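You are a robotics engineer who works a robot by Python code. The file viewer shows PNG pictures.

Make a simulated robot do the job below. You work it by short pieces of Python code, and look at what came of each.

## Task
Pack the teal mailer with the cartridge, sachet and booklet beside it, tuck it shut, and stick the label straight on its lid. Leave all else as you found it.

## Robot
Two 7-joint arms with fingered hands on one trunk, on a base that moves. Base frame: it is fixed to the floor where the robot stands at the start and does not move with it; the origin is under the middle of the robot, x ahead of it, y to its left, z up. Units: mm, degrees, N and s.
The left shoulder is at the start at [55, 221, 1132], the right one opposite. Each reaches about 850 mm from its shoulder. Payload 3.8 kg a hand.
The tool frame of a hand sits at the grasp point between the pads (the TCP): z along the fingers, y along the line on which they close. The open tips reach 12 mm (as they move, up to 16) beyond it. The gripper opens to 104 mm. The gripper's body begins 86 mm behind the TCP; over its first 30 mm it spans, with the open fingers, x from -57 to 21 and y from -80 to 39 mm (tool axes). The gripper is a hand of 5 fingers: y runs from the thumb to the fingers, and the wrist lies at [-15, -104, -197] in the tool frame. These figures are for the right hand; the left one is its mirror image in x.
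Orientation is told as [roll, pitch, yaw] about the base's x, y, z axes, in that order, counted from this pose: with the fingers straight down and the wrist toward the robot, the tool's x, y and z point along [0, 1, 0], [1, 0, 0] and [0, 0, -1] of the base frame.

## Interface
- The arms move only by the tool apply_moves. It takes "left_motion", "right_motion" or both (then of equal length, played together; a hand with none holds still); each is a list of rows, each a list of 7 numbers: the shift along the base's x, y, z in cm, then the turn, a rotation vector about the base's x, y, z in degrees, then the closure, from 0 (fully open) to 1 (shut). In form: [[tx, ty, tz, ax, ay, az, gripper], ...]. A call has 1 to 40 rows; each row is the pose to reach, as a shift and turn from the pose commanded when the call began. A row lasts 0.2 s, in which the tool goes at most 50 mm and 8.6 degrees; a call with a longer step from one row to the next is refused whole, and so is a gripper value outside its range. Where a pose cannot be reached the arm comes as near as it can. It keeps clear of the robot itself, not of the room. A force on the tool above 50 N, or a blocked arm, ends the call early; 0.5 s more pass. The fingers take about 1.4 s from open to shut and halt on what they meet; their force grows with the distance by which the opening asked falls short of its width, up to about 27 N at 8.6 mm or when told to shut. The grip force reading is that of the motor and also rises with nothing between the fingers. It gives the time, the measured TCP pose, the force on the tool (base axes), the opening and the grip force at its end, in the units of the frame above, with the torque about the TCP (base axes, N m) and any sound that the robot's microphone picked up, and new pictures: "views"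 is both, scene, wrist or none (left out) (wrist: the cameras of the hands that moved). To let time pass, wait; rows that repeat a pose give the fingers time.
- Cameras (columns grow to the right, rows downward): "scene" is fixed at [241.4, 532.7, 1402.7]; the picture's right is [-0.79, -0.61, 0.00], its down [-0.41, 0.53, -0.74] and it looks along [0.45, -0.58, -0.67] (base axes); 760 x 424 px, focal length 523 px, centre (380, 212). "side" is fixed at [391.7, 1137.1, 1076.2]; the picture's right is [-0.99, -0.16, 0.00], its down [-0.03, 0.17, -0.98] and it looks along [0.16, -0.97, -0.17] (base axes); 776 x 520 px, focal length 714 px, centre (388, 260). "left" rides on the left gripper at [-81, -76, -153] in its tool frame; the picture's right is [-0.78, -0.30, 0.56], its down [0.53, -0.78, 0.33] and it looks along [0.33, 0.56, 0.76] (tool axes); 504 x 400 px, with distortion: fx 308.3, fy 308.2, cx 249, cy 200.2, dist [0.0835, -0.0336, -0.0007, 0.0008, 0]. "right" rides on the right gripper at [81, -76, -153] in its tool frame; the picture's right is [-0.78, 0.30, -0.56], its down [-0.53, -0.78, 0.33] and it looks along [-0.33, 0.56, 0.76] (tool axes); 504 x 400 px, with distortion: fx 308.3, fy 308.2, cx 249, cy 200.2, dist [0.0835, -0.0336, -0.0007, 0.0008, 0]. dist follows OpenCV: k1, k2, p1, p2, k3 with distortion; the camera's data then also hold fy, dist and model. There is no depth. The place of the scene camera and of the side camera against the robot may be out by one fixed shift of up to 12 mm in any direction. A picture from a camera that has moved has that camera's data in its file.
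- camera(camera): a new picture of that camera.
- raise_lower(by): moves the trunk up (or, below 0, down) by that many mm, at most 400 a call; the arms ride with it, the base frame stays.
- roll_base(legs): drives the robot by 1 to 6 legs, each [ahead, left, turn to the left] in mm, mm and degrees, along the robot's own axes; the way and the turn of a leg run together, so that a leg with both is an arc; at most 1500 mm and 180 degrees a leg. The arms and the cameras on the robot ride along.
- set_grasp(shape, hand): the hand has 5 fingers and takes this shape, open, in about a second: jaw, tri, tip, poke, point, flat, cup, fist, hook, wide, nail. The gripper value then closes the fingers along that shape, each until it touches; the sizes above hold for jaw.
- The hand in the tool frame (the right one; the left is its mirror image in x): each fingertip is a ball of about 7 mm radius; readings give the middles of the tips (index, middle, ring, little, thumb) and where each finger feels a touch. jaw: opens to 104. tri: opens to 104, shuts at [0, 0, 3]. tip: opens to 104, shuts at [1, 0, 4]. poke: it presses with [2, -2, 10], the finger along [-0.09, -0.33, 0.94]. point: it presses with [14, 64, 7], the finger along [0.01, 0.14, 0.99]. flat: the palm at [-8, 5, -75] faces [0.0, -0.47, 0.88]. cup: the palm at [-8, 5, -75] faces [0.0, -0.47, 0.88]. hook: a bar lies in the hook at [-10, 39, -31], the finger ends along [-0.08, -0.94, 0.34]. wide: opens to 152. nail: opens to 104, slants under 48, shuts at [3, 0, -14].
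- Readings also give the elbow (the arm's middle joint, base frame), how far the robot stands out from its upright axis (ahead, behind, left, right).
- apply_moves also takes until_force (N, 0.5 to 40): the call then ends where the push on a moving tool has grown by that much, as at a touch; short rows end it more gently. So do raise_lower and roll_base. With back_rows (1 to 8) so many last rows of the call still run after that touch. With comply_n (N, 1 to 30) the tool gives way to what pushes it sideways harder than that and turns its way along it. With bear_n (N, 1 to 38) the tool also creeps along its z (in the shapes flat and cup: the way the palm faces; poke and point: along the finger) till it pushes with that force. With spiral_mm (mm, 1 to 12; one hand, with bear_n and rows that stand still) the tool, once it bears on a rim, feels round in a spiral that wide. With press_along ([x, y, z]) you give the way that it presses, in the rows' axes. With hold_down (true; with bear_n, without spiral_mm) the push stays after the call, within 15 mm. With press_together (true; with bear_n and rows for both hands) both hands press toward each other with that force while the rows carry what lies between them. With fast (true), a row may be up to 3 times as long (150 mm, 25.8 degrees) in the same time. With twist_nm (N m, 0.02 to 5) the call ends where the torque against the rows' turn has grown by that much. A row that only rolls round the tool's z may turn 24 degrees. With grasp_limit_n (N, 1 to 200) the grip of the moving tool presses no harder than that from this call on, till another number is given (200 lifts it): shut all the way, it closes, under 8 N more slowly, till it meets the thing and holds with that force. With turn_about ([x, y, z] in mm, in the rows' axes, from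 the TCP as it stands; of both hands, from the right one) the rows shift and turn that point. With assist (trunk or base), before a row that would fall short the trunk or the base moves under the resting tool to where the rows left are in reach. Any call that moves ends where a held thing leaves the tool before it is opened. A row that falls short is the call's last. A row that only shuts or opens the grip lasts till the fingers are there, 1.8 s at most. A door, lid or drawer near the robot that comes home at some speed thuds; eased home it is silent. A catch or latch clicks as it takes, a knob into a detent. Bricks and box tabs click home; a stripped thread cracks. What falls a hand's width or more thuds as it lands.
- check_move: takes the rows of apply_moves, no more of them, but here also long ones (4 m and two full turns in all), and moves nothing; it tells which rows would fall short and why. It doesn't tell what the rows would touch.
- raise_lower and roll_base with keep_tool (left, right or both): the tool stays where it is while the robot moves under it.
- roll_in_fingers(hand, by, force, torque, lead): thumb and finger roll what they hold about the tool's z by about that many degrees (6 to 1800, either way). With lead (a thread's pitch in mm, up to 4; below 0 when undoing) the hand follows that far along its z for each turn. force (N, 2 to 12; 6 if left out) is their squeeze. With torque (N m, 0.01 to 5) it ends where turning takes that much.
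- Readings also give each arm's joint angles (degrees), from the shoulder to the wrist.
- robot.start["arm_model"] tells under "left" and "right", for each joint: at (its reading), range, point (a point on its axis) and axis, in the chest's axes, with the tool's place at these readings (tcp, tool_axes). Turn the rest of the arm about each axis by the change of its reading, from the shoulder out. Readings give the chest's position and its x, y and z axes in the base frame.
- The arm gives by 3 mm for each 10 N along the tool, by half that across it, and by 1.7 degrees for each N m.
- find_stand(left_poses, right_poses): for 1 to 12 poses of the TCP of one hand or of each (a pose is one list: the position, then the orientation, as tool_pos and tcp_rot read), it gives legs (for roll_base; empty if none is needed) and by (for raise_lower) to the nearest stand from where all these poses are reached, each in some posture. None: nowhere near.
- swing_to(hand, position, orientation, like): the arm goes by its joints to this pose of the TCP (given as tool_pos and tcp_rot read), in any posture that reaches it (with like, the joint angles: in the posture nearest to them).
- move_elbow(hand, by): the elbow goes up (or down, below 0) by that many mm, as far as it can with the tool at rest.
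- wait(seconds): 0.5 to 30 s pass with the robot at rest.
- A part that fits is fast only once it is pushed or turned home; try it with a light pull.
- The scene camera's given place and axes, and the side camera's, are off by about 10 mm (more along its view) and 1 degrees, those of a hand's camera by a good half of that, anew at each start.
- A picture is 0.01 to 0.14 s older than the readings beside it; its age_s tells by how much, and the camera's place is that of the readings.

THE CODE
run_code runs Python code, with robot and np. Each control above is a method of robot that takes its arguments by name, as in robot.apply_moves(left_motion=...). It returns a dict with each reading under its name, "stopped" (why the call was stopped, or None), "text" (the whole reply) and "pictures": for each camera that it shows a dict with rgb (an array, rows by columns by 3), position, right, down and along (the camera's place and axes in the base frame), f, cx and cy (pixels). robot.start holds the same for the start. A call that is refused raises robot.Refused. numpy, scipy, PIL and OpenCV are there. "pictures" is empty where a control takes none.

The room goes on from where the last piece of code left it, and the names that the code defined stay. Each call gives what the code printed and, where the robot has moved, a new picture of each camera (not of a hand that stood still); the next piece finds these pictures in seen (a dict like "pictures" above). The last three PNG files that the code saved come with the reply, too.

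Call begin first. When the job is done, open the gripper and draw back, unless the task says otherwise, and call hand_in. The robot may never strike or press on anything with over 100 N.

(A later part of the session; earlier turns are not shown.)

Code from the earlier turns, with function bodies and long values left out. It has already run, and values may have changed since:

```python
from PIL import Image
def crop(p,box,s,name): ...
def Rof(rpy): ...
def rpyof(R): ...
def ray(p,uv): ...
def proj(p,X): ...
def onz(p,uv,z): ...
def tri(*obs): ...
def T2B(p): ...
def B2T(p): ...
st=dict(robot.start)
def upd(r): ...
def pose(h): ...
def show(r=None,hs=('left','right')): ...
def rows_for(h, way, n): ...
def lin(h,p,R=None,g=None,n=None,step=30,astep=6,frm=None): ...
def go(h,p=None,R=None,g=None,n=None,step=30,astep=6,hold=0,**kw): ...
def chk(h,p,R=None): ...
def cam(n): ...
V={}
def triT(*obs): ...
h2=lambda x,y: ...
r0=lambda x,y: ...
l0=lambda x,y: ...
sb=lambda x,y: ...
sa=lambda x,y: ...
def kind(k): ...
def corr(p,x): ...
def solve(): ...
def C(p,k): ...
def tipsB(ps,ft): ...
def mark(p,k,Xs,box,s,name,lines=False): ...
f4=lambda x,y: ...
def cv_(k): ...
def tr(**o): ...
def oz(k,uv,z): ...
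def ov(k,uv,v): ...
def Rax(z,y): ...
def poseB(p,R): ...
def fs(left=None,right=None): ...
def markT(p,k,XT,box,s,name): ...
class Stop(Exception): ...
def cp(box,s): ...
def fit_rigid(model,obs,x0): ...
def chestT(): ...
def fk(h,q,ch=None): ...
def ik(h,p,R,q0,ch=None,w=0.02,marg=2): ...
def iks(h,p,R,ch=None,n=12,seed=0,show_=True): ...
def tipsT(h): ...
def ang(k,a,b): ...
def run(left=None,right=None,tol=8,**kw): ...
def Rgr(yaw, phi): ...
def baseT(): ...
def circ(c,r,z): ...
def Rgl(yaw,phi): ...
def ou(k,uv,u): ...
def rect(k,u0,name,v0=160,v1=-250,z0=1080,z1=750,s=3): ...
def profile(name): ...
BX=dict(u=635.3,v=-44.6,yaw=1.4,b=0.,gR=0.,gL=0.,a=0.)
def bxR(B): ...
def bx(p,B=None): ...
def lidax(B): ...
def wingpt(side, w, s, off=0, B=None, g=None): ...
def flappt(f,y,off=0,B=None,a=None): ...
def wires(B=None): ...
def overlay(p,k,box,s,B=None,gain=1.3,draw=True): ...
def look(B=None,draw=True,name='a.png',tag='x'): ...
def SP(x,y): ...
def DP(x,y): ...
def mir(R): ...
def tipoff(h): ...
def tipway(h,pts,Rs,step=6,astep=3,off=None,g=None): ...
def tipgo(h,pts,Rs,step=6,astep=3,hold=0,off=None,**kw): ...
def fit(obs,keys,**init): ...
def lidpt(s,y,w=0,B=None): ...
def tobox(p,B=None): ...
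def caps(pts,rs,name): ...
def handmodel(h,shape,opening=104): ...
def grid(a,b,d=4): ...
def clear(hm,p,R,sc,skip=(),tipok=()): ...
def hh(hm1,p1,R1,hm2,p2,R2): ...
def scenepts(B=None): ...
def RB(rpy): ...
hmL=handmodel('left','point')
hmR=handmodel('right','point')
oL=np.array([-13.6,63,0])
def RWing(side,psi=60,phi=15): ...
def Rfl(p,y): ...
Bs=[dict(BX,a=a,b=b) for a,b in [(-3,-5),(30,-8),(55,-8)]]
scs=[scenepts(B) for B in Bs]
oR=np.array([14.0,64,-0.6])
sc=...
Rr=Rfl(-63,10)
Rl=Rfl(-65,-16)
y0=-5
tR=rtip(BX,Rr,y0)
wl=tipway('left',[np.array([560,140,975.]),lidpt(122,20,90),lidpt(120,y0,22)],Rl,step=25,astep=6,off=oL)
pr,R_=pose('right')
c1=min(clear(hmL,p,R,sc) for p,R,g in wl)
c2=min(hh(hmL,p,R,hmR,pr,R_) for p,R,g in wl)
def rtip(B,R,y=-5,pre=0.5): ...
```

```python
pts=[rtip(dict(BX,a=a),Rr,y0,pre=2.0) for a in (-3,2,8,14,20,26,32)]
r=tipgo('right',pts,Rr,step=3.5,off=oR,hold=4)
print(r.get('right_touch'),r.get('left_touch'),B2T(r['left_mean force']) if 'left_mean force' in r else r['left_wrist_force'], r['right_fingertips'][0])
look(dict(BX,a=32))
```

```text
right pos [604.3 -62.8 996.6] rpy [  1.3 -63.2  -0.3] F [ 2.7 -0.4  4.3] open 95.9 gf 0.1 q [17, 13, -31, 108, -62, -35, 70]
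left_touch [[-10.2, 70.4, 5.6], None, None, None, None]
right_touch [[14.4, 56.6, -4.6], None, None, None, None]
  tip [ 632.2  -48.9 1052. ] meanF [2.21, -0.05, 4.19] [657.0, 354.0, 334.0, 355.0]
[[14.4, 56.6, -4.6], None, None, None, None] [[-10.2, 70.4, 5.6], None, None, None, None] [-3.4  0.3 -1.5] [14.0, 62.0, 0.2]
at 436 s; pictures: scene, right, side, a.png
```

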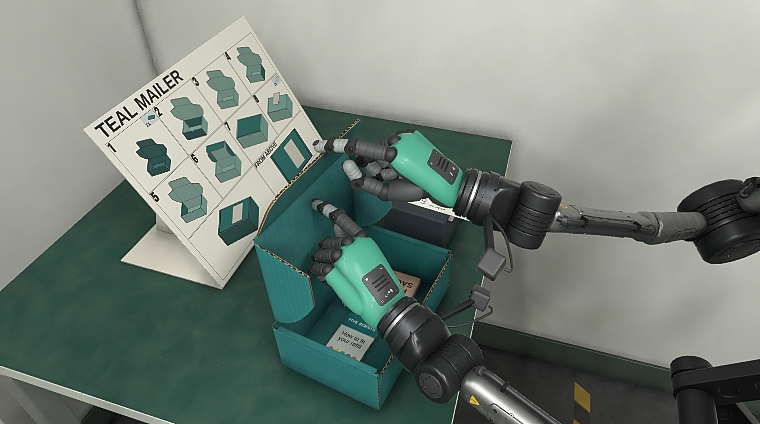

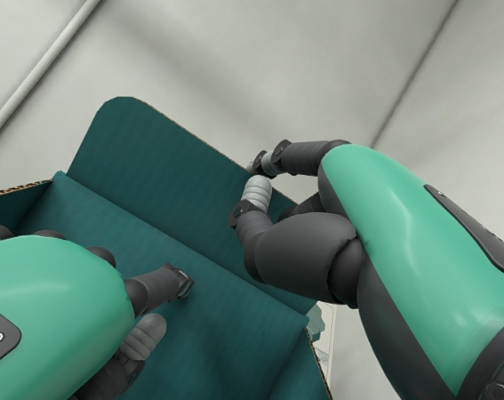

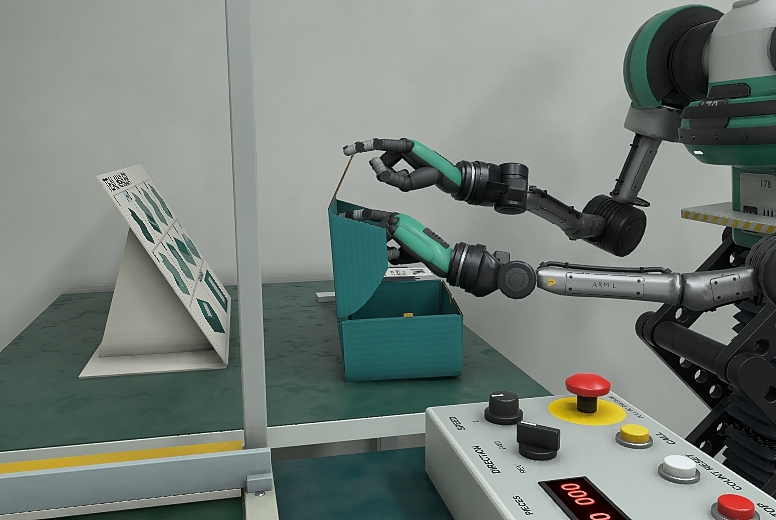

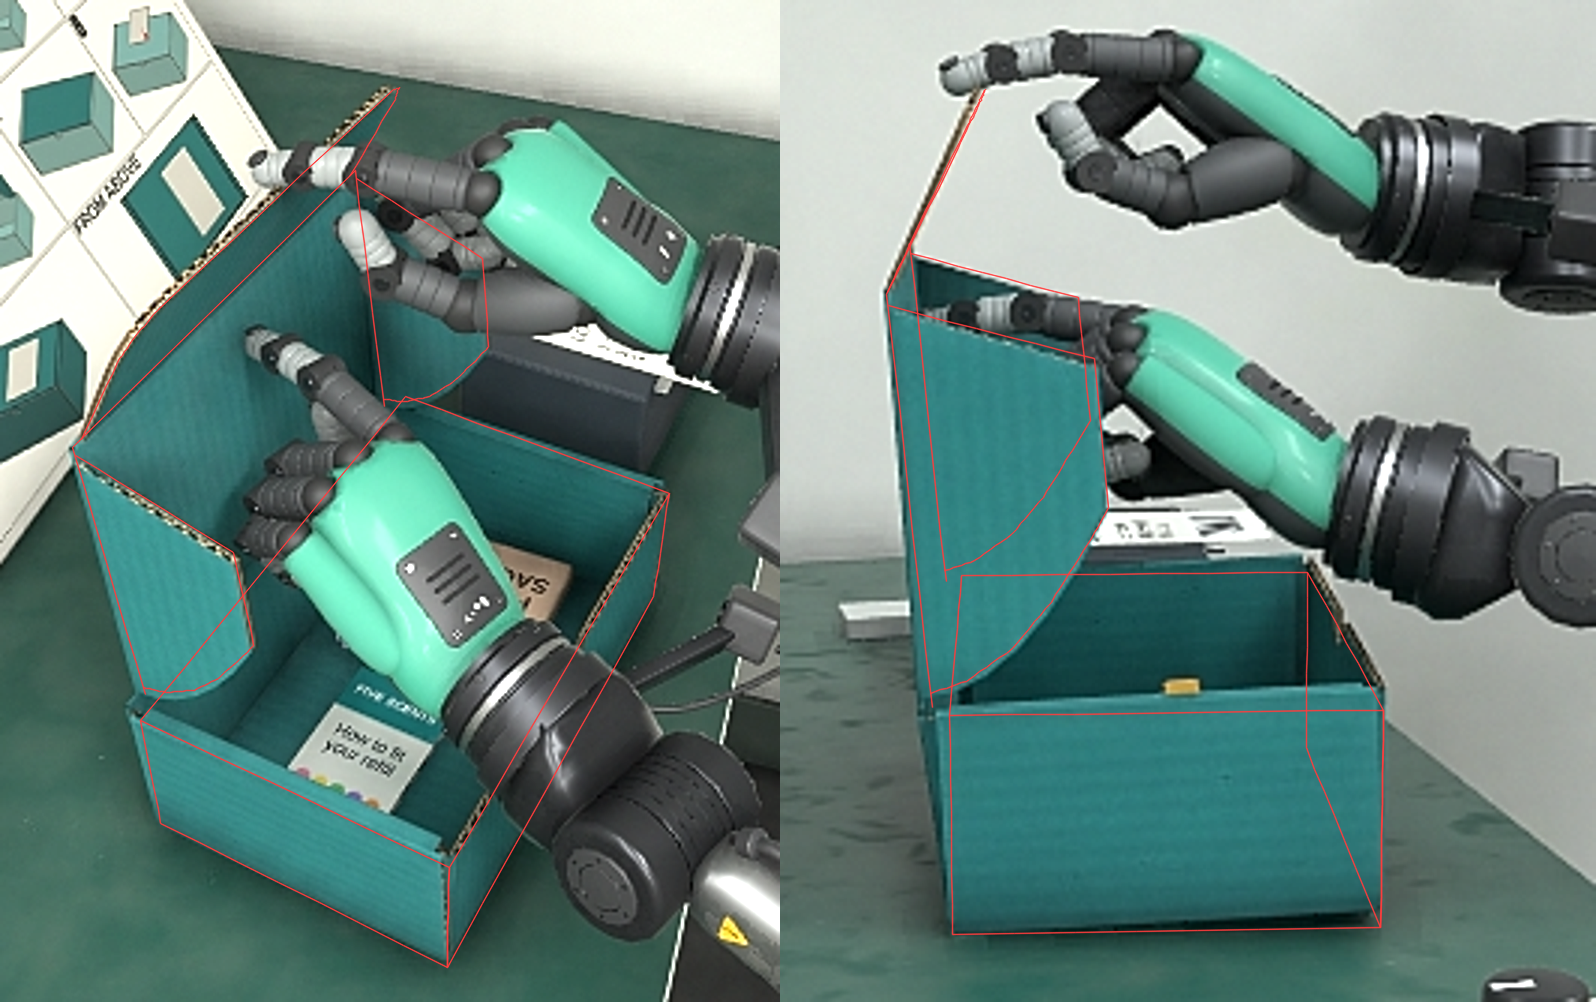

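```python
BX['u']+=2.5*np.cos(np.radians(BX['yaw']))
def both(ptsL,RL,ptsR,RR,hold=0,**kw):
    wl=[(p-R@oL,R,0) for p,R in zip(ptsL,RL)]; wr=[(p-R@oR,R,0) for p,R in zip(ptsR,RR)]
    wl+=[wl[-1]]*hold; wr+=[wr[-1]]*hold
    return wl,wr
ts=np.linspace(0,1,12)[1:]
B0=dict(BX,a=32,b=-4.2)
dR=tipsT('right')[0]-rtip(B0,Rr,y0,pre=0); dL=tipsT('left')[0]-lidpt(120,y0,9,B0); print(dR,dL)
Bt=[dict(BX,a=32+9*t,b=-4.2+9*t) for t in ts]
wl,wr=both([lidpt(120,y0,9+2*t,B)+dL*(1-t) for B,t in zip(Bt,ts)],[Rl]*len(ts),[rtip(B,Rr,y0,pre=2.5) for B in Bt],[Rr]*len(ts),hold=4)
print([hh(hmL,a[0],a[1],hmR,b[0],b[1]) for a,b in zip(wl,wr)][::3])
B1=Bt[-1]; sc=scenepts(B1)
out=[lidpt(120,y0,11,B1)+bxR(BX)@np.array(d,float) for d in ([-20,15,-3],[-45,35,-3],[-70,60,0],[-100,110,5],[-110,170,20])]
for p in out: print(hh(hmL,p-Rl@oL,Rl,hmR,wr[-1][0],wr[-1][1]),clear(hmL,p-Rl@oL,Rl,sc))
print(st['left_joint angles'])
```

```text
[-0.6 -0.4 -0.5] [-1.5 -0.6 -0.4]
[(44.3, 'f0', 'th'), (44.1, 'f0', 'th'), (43.4, 'f0', 'th'), (42.3, 'f0', 'th'), (41.6, 'cam', 'cuff')]
(46.6, 'f0', 'th') (14.3, 'wingL', 'f3')
(45.4, 'cam', 'cam') (17.8, 'wingL', 'f3')
(49.9, 'cam', 'cam') (31.6, 'wingL', 'f2')
(79.2, 'cam', 'cam') (37.2, 'wingL', 't0')
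(117.4, 'cam', 'cam') (76.5, 'wingL', 't0')
[18.9, -2.3, -23.3, 78.7, -7.1, 11.1, 10.3]
at 436 s; pictures: none, as the robot has not moved
```

```python
r=run(left=wl,right=wr)
print(B2T(r['left_mean force']).round(2),B2T(r['right_mean force']).round(2),r.get('right_touch'),r.get('left_touch'))
look(B1)
```

```text
left pos [607.9 -25.9 900. ] rpy [ -0.4 -64.5 -25.1] F [ 0.5  0.1 -0.5] open 0.0 gf 0.0 q [15, -1, -24, 84, -7, 8, 10]
right pos [562.1 -56.1 980.2] rpy [  0.3 -63.1   0.7] F [-1.4 -0.2  4.7] open 95.9 gf 0.2 q [10, 13, -32, 113, -68, -36, 72]
right_touch [[14.4, 56.4, -6.5], None, None, None, None]
[0.  0.1 0.2] [-1.2 -0.6  5.9] [[14.4, 56.4, -6.5], None, None, None, None] None
at 439 s; pictures: scene, right, left, side, a.png
```

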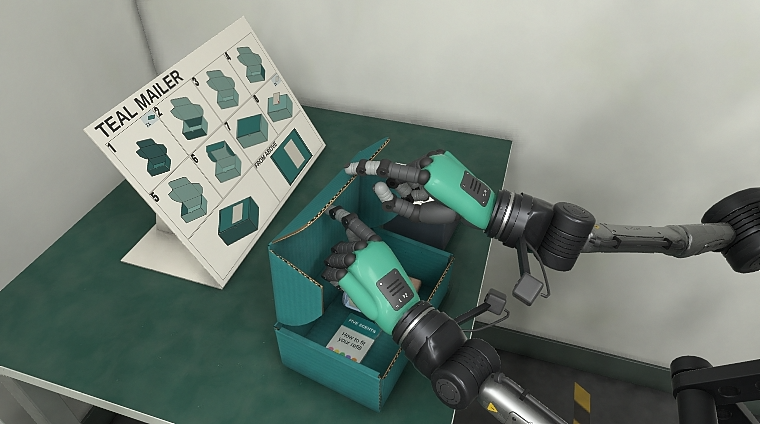

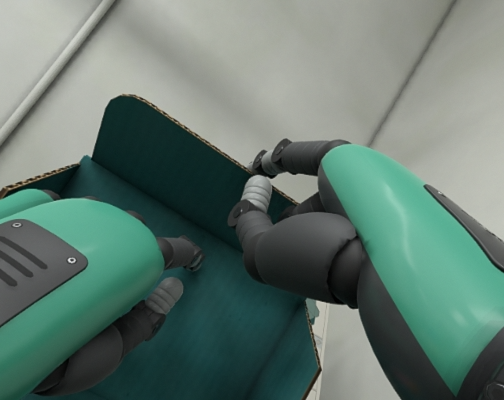

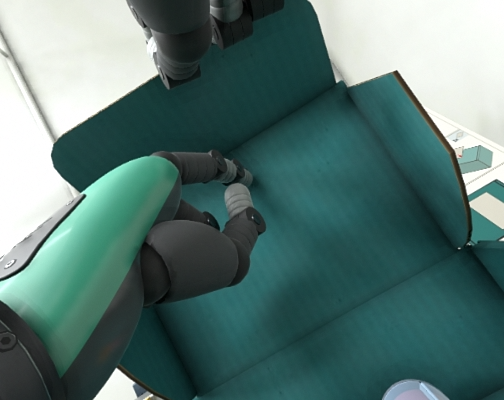

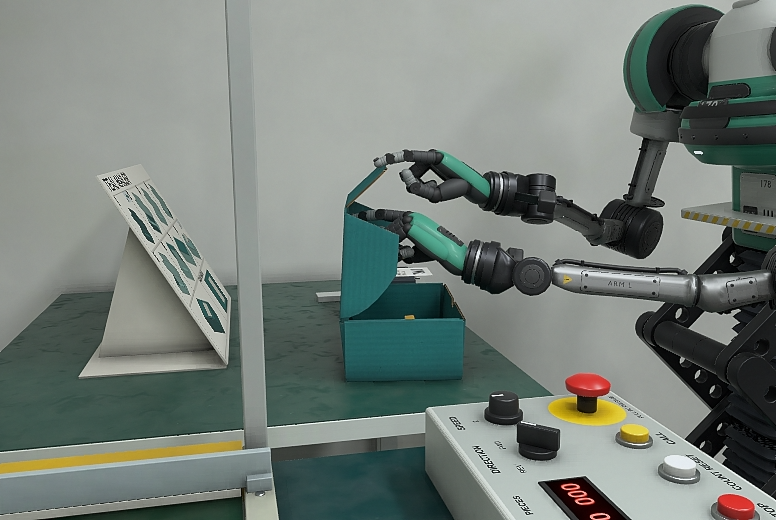

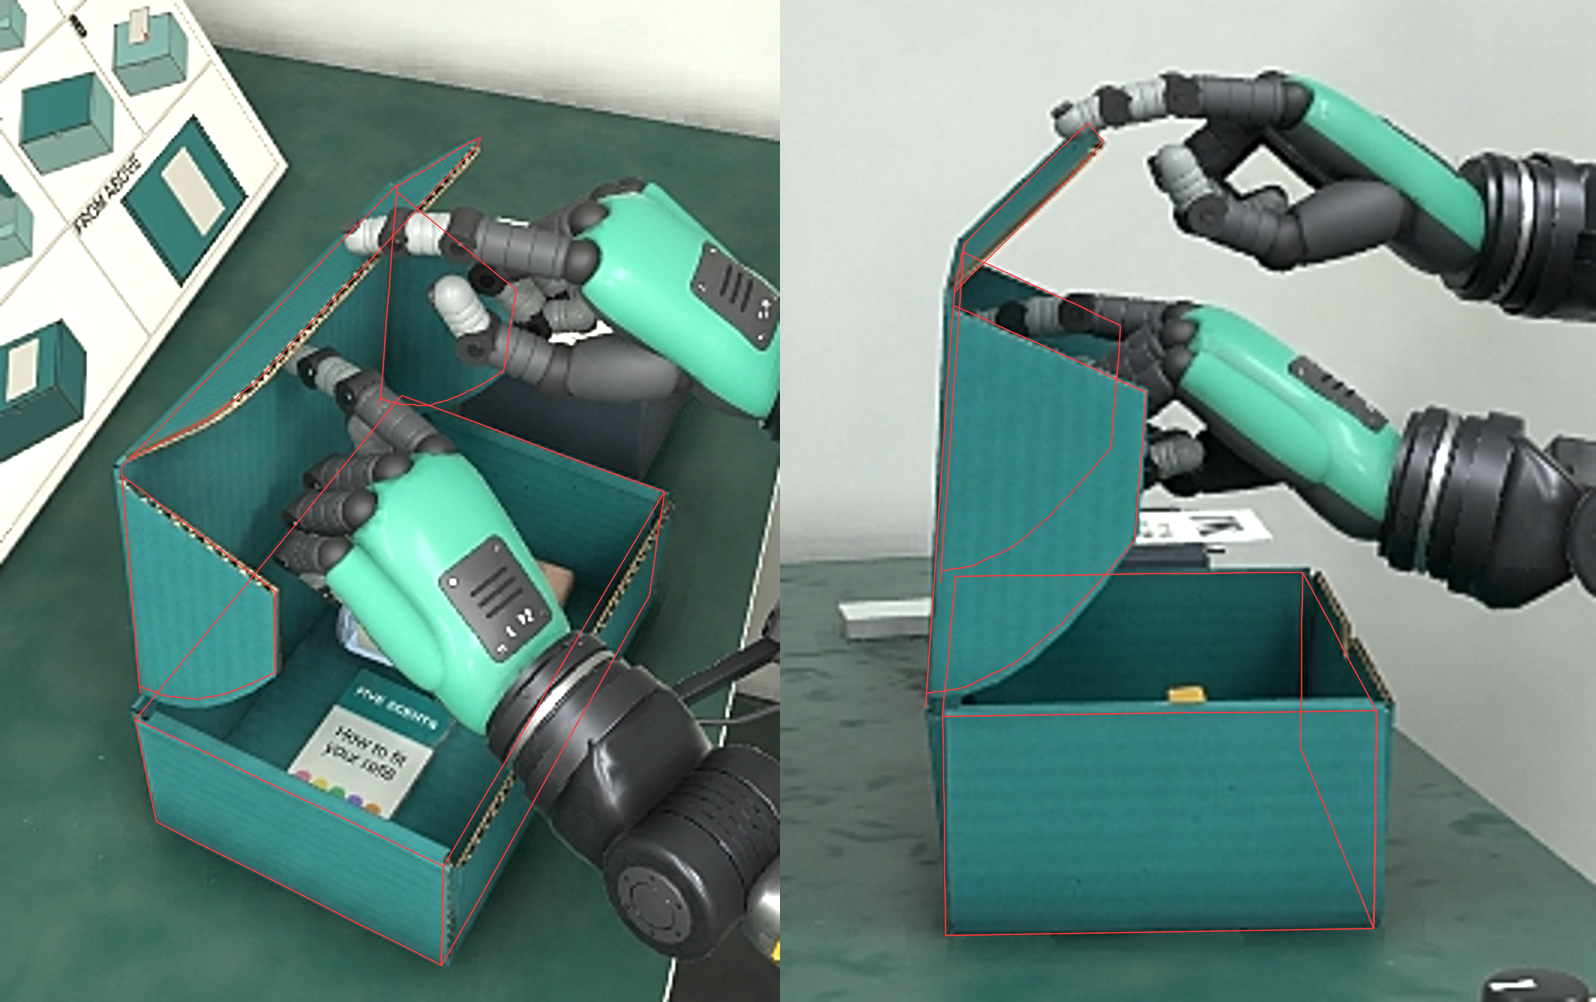

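```python
BX['u']-=2.5*np.cos(np.radians(BX['yaw']))
tipgo('left',out,Rl,step=20,off=oL)
pts=[rtip(dict(BX,a=a,b=np.interp(a,[43,100],[4,4])),Rr,y0,pre=2) for a in range(46,101,6)]
r=tipgo('right',pts,Rr,step=4,off=oR,hold=4)
look(dict(BX,a=100,b=4))
```

```text
left pos [527.2 162.8 921. ] rpy [ -0.3 -65.2 -25. ] F [ 0.2 -0.3  0.4] open 0.0 gf 0.1 q [-4, 31, -13, 110, 5, 12, 22]
right_touch [[14.4, 55.8, -6.8], None, None, None, None]
  tip [545.3 139.  977.5] meanF  [603.0, 354.0, 438.0, 355.0]
right pos [543.8 -53.8 917. ] rpy [ -0.2 -63.    1.1] F [-0.1  1.2  2. ] open 95.9 gf 0.1 q [5, 15, -35, 107, -84, -36, 90]
right_touch [[13.7, 58.5, 4.7], None, None, None, None]
  tip [571.8 -39.5 971.7] meanF [-0.2, 0.55, 2.92] [583.0, 354.0, 437.0, 355.0]
at 447 s; pictures: scene, right, left, side, a.png
```

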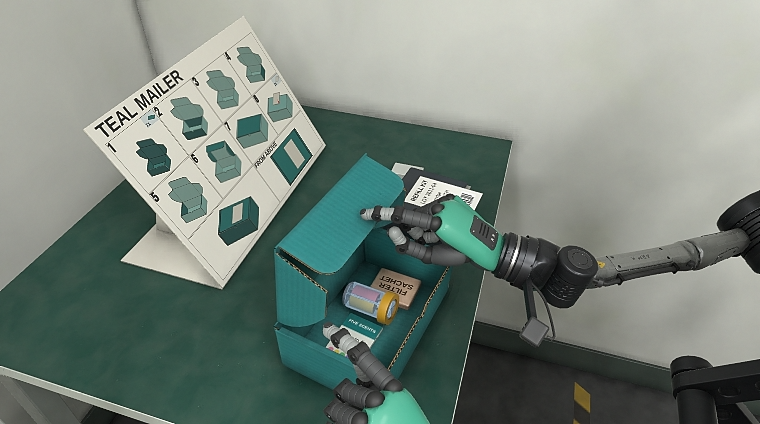

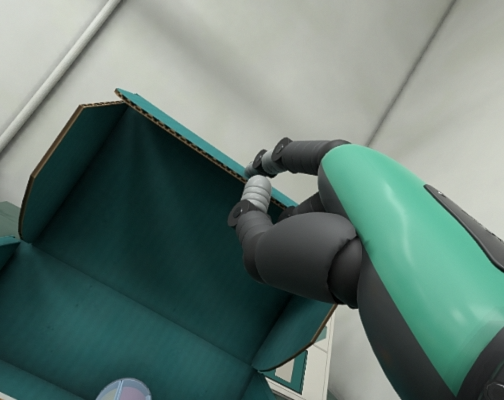

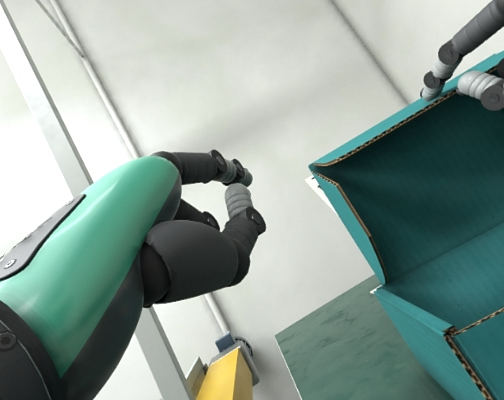

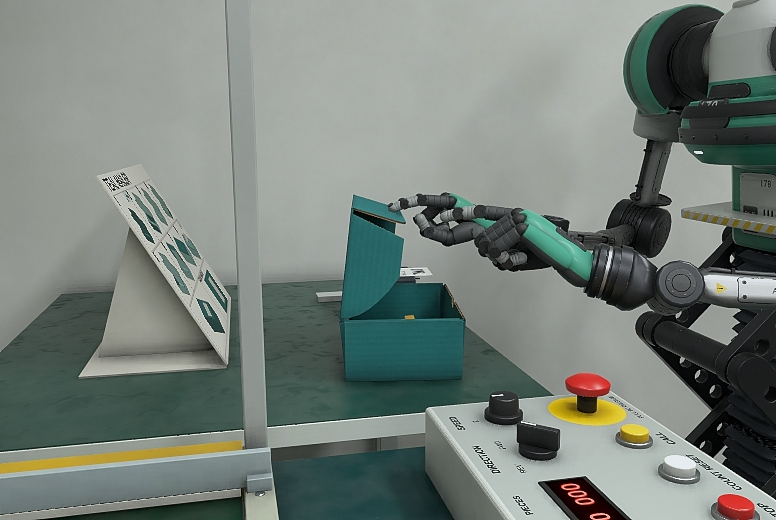

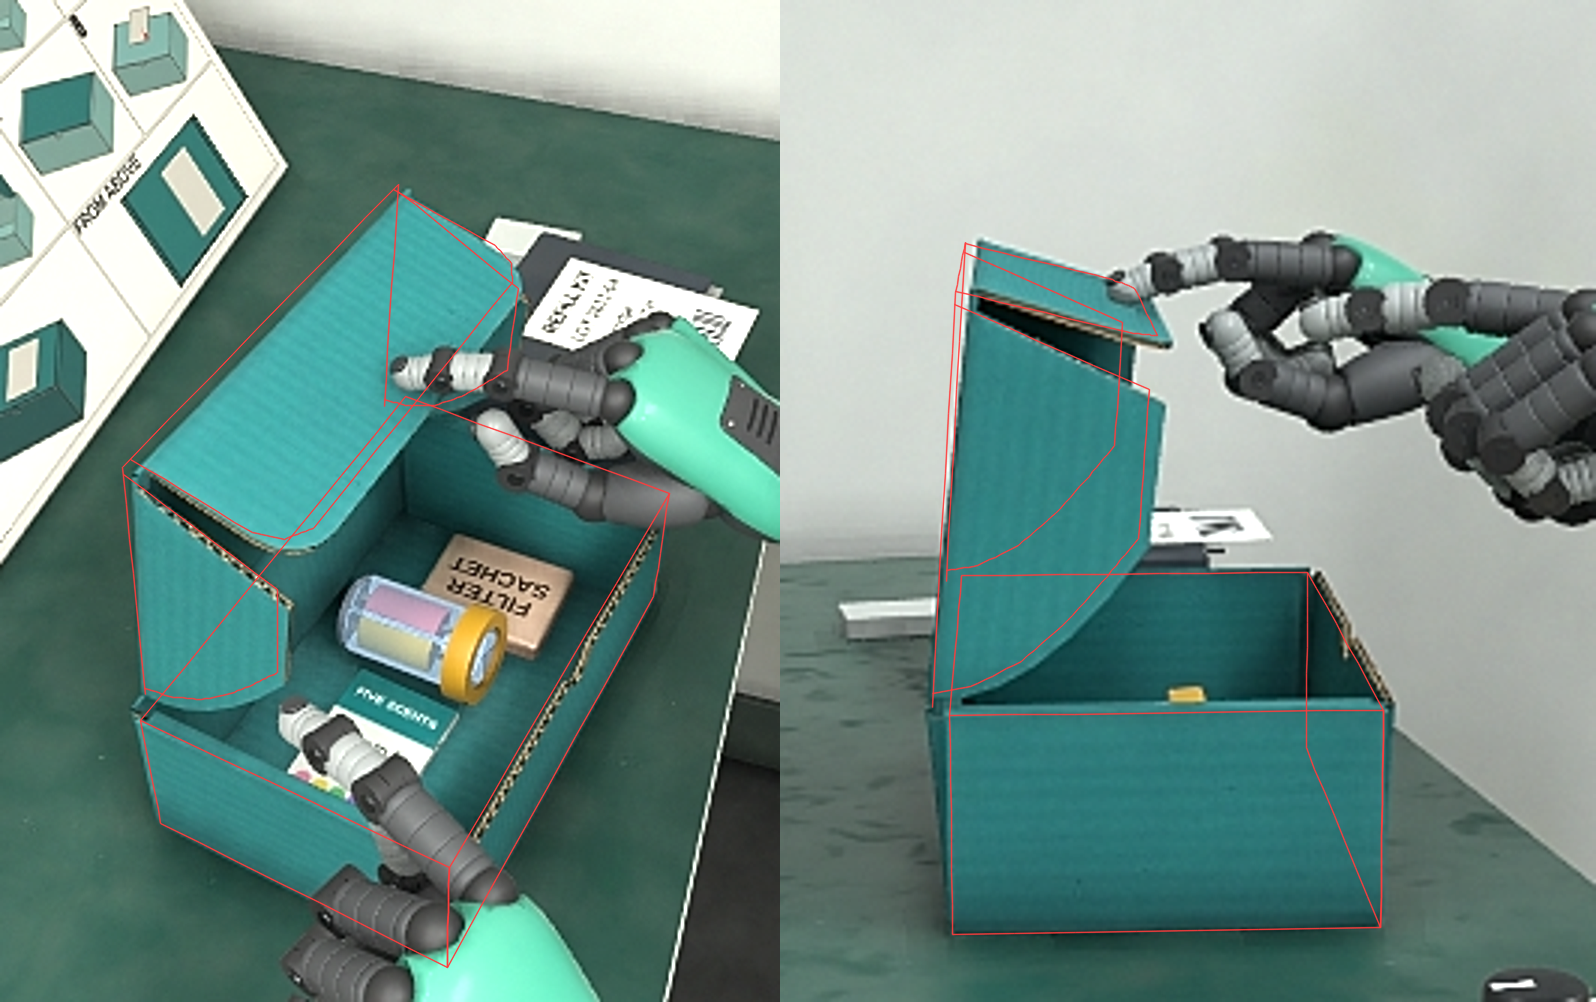

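```python
V['Lx']=cam('left');V['Rx']=cam('right')
def zoom(k,box,s,gain=1.6):
    im=Image.fromarray(V[k]['rgb']).crop(box); im=im.resize((int(im.width*s),int(im.height*s)),Image.BICUBIC)
    return np.clip(np.array(im)*gain,0,255).astype(np.uint8)
a=zoom('Lx',(290,60,490,260),4); b=zoom('Rx',(0,60,200,260),4)
Image.fromarray(np.hstack([a,b])).save('a.png')
```

```text
at 447 s; pictures: a.png
```

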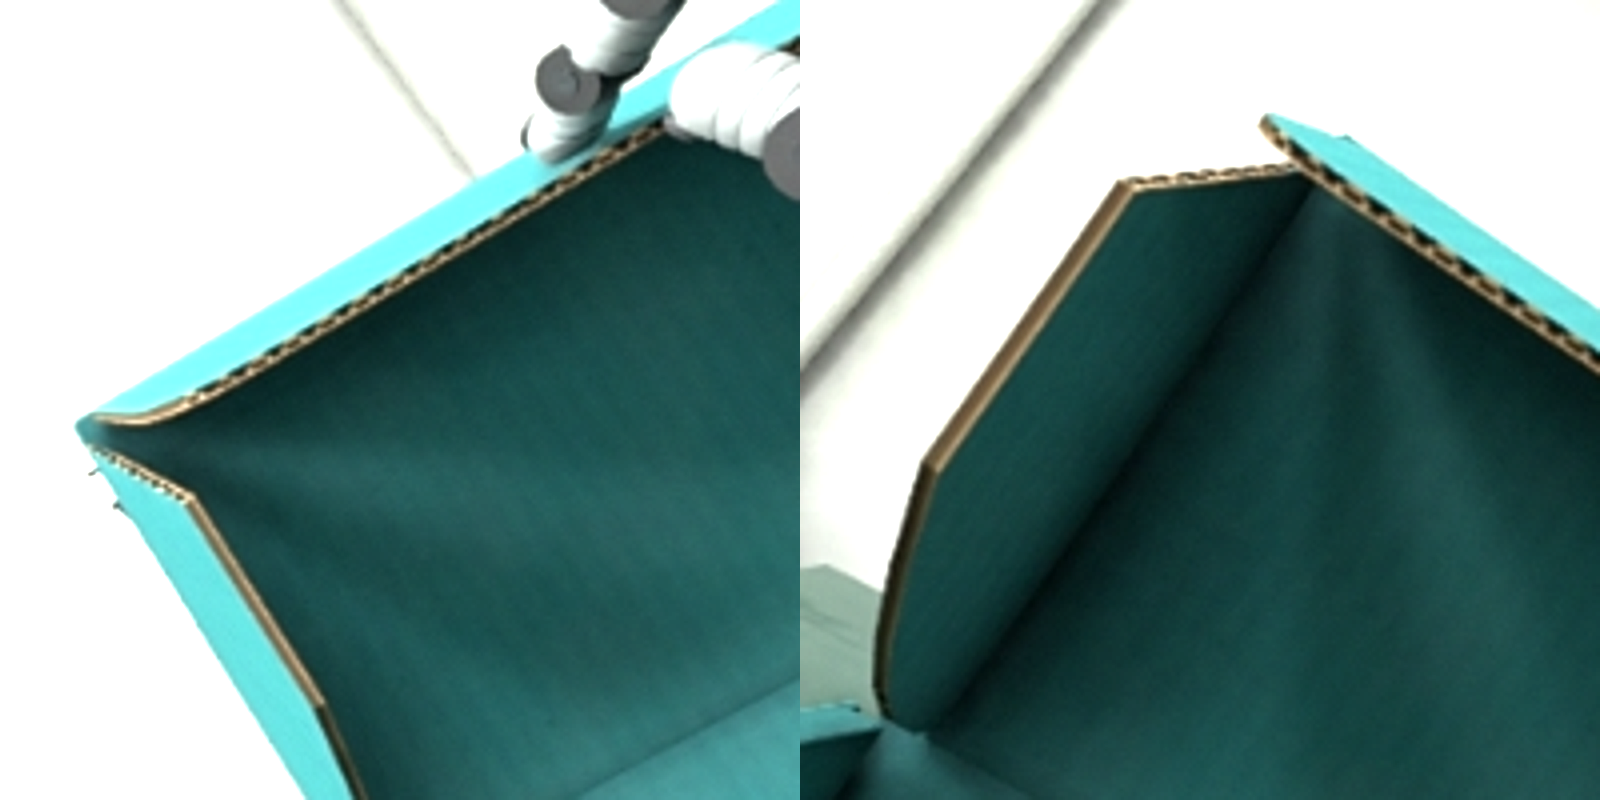

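```python
Bc=dict(BX,a=99,b=6.5); t=tipsT('right')[0]; print(tobox(t),tobox(flappt(57,y0,8.5,Bc)))
def rt2(a,b,f=57,off=7.5): return flappt(f,y0,off,dict(BX,a=a,b=b))
for a in (106,112,118,124):
    r=tipgo('right',[rt2(a,5.5,f=57-(a-100)*0.1)],Rr,step=2.5,off=oR,hold=4)
    F=B2T(r['right_mean force'])
    if np.linalg.norm(F)>6: break
look(dict(BX,a=a,b=5.5))
```

```text
[-67.6  -4.3 971.7] [-67.2  -5.  975.5]
right pos [547.8 -56.1 913.1] rpy [ -0.3 -62.9   1.2] F [0.8 2.2 3.5] open 95.9 gf 0.0 q [6, 15, -35, 106, -85, -36, 92]
right_touch [[13.7, 58.5, 4.1], None, None, None, None]
  tip [576.2 -41.3 969.4] meanF [-0.24, 1.11, 2.98] [588.0, 354.0, 437.0, 355.0]
right pos [550.7 -54.6 904. ] rpy [  0.  -63.1   0.5] F [ 0.6 -0.6  2.8] open 95.9 gf 0.1 q [6, 15, -36, 104, -87, -37, 95]
right_touch [[12.8, 60.1, 3.9], None, None, None, None]
  tip [578.7 -40.6 960. ] meanF [-0.56, 0.32, 2.81] [590.0, 354.0, 437.0, 355.0]
right pos [554.8 -56.1 900.5] rpy [ -0.2 -62.9   0.9] F [-0.6 -0.1  2.3] open 0.2 gf 0.1 q [7, 15, -36, 103, -87, -37, 95]
right_touch [[12.8, 61.2, 5.3], None, None, None, None]
  tip [583.8 -41.3 956.3] meanF [-0.31, 0.93, 3.01] [594.0, 354.0, 437.0, 355.0]
right pos [555.3 -58.2 898.2] rpy [ -0.2 -62.9   0.9] F [-0.7  0.6  4.1] open 96.0 gf 0.0 q [7, 15, -36, 102, -88, -37, 96]
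right_touch [[12.9, 60.6, 5.2], None, None, None, None]
  tip [582.7 -45.3 953.6] meanF [-0.3, 0.93, 3.17] [594.0, 354.0, 437.0, 355.0]
at 453 s; pictures: scene, right, side, a.png
```

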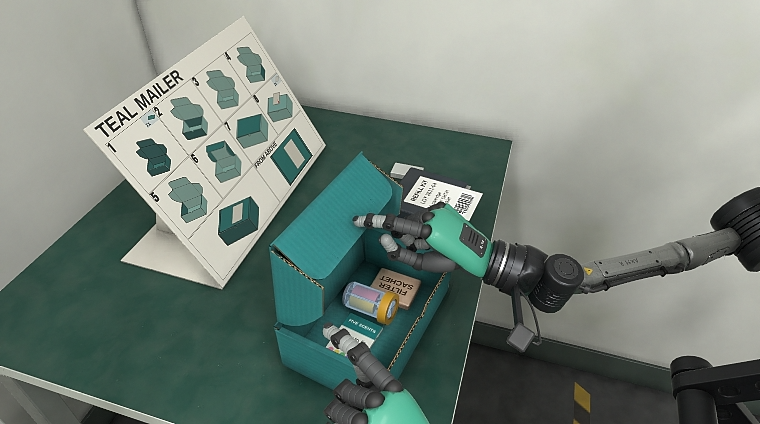

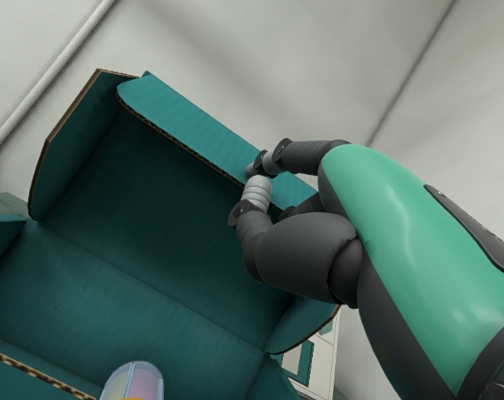

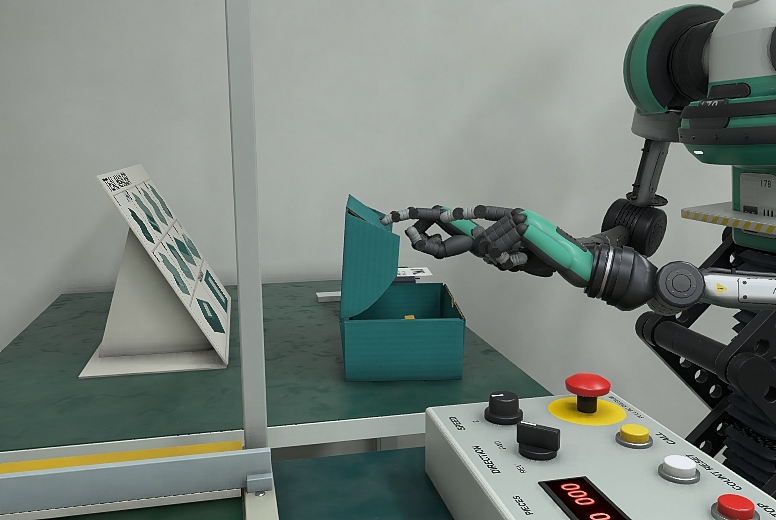

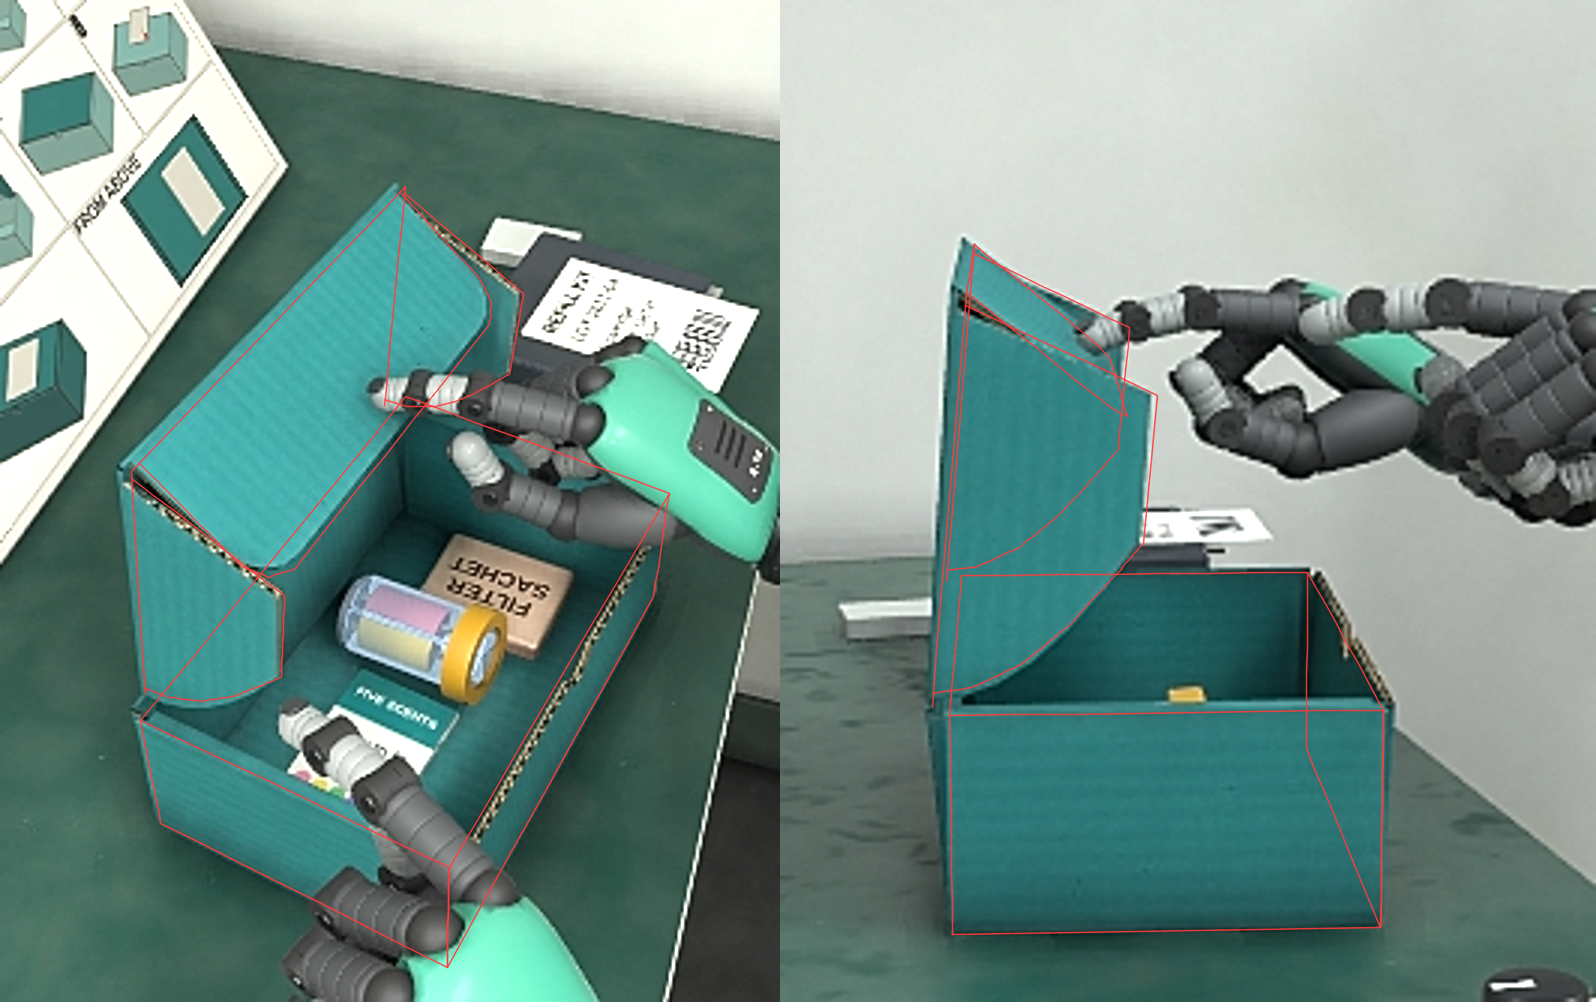

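```python
for a,b in ((130,2),(136,0.5),(142,-1)):
    r=tipgo('right',[rt2(a,b,f=55,off=7)],Rr,step=2.5,off=oR,hold=4)
    F=B2T(r['right_mean force'])
    if np.linalg.norm(F)>6: break
print(tobox(tipsT('right')[0]),tobox(rt2(a,b,f=55,off=7)))
look(dict(BX,a=a,b=b))
```

```text
right pos [566.7 -58.2 895. ] rpy [  0.  -63.    0.6] F [-1.   0.2  4.2] open 96.0 gf 0.1 q [9, 15, -36, 100, -88, -36, 98]
right_touch [[13.0, 59.6, 4.1], None, None, None, None]
  tip [594.1 -43.6 951.2] meanF [-0.59, 0.09, 3.75] [605.0, 354.0, 437.0, 355.0]
right pos [572.1 -59.4 890.3] rpy [  0.3 -63.5   0.2] F [-0.9  0.1  2.9] open 0.0 gf 0.1 q [10, 15, -36, 98, -90, -37, 100]
right_touch [[13.1, 62.4, 5.1], None, None, None, None]
  tip [600.  -44.9 946.9] meanF [-1.15, -0.36, 3.37] [611.0, 354.0, 437.0, 355.0]
right pos [579.5 -60.5 888.8] rpy [  0.  -62.9   0.6] F [-1.8 -0.3  4. ] open 0.0 gf 0.1 q [11, 14, -36, 96, -89, -36, 100]
right_touch [[13.4, 60.7, 4.6], None, None, None, None]
  tip [607.4 -47.6 943.5] meanF [-0.87, -0.34, 4.07] [620.0, 354.0, 437.0, 355.0]
[-31.2  -6.5 943.5] [-31.1  -5.  945.1]
at 459 s; pictures: scene, right, side, a.png
```

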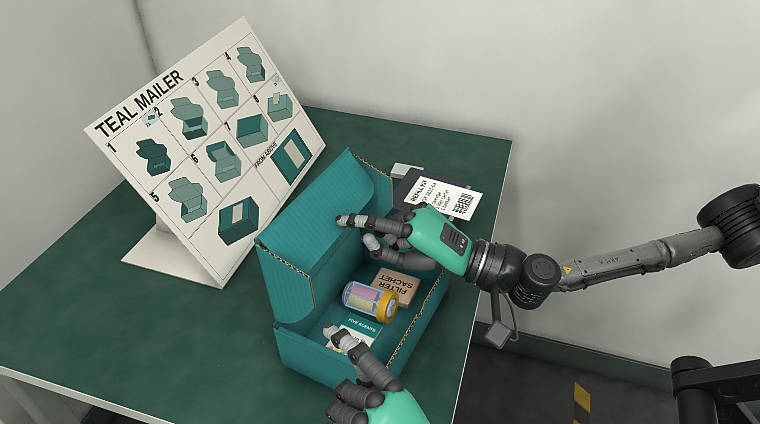

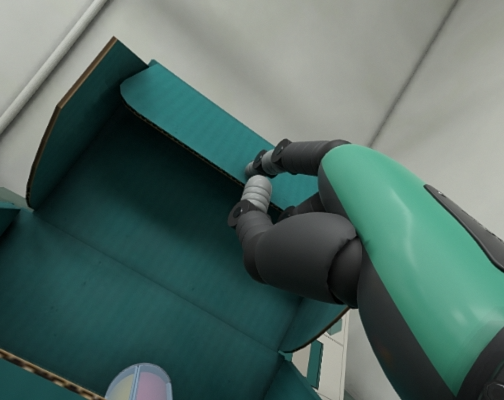

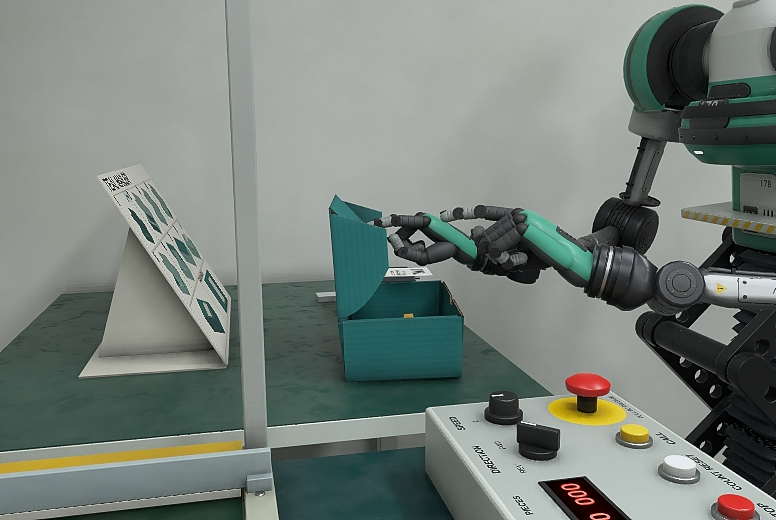

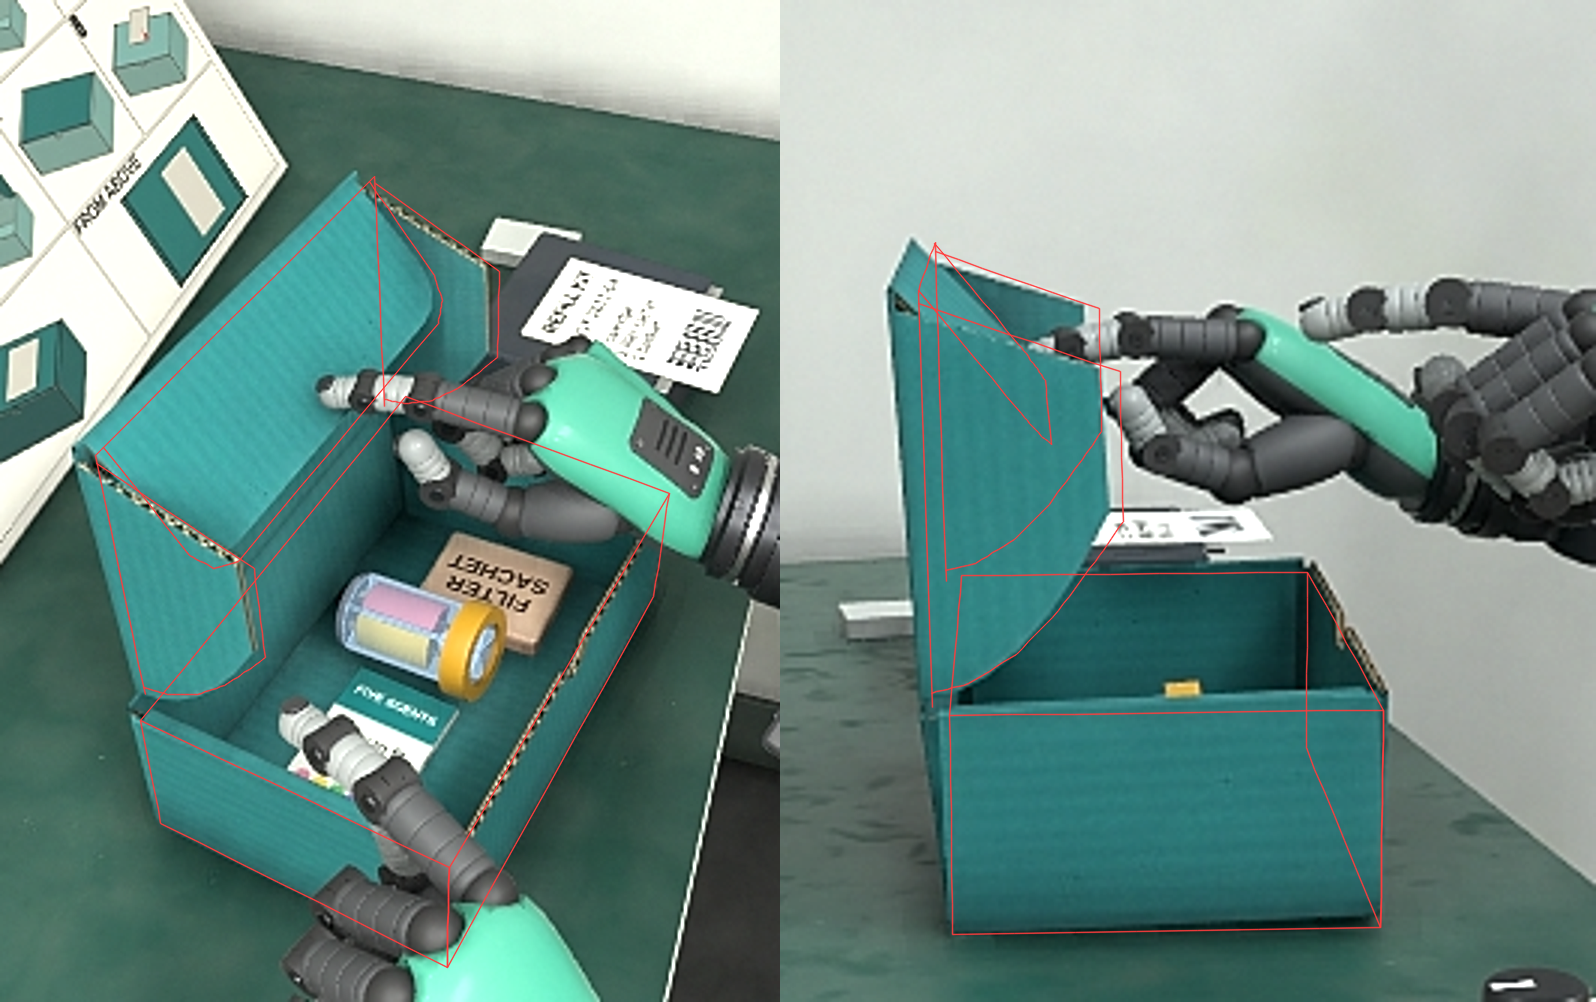

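```python
pts=[rt2(a,b,f=62,off=8) for a,b in ((132,-2),(124,-1),(116,-1),(108,-2),(100,-3),(92,-3),(84,-3))]
r=tipgo('right',pts,Rr,step=4,off=oR,hold=3)
tipgo('right',[pts[-1]+bxR(BX)@np.array([-35,0,20.])],Rr,step=15,off=oR)
look(dict(BX,a=102,b=-5))
```

```text
right pos [566.3 -58.7 941.6] rpy [ -0.2 -62.4   1.3] F [ 0.3  0.4 -0.5] open 0.0 gf 0.1 q [8, 14, -33, 108, -75, -34, 82]
  tip [595.4 -44.6 997.3] meanF [0.09, -0.08, -0.19] [606.0, 354.0, 437.0, 355.0]
right pos [530.4 -54.6 962.8] rpy [  0.1 -62.8   0.4] F [ 0.1  1.  -0.4] open 0.0 gf 0.0 q [3, 14, -34, 116, -74, -37, 76]
  tip [ 559.2  -40.9 1018.8] meanF  [570.0, 354.0, 437.0, 355.0]
at 465 s; pictures: scene, right, side, a.png
```

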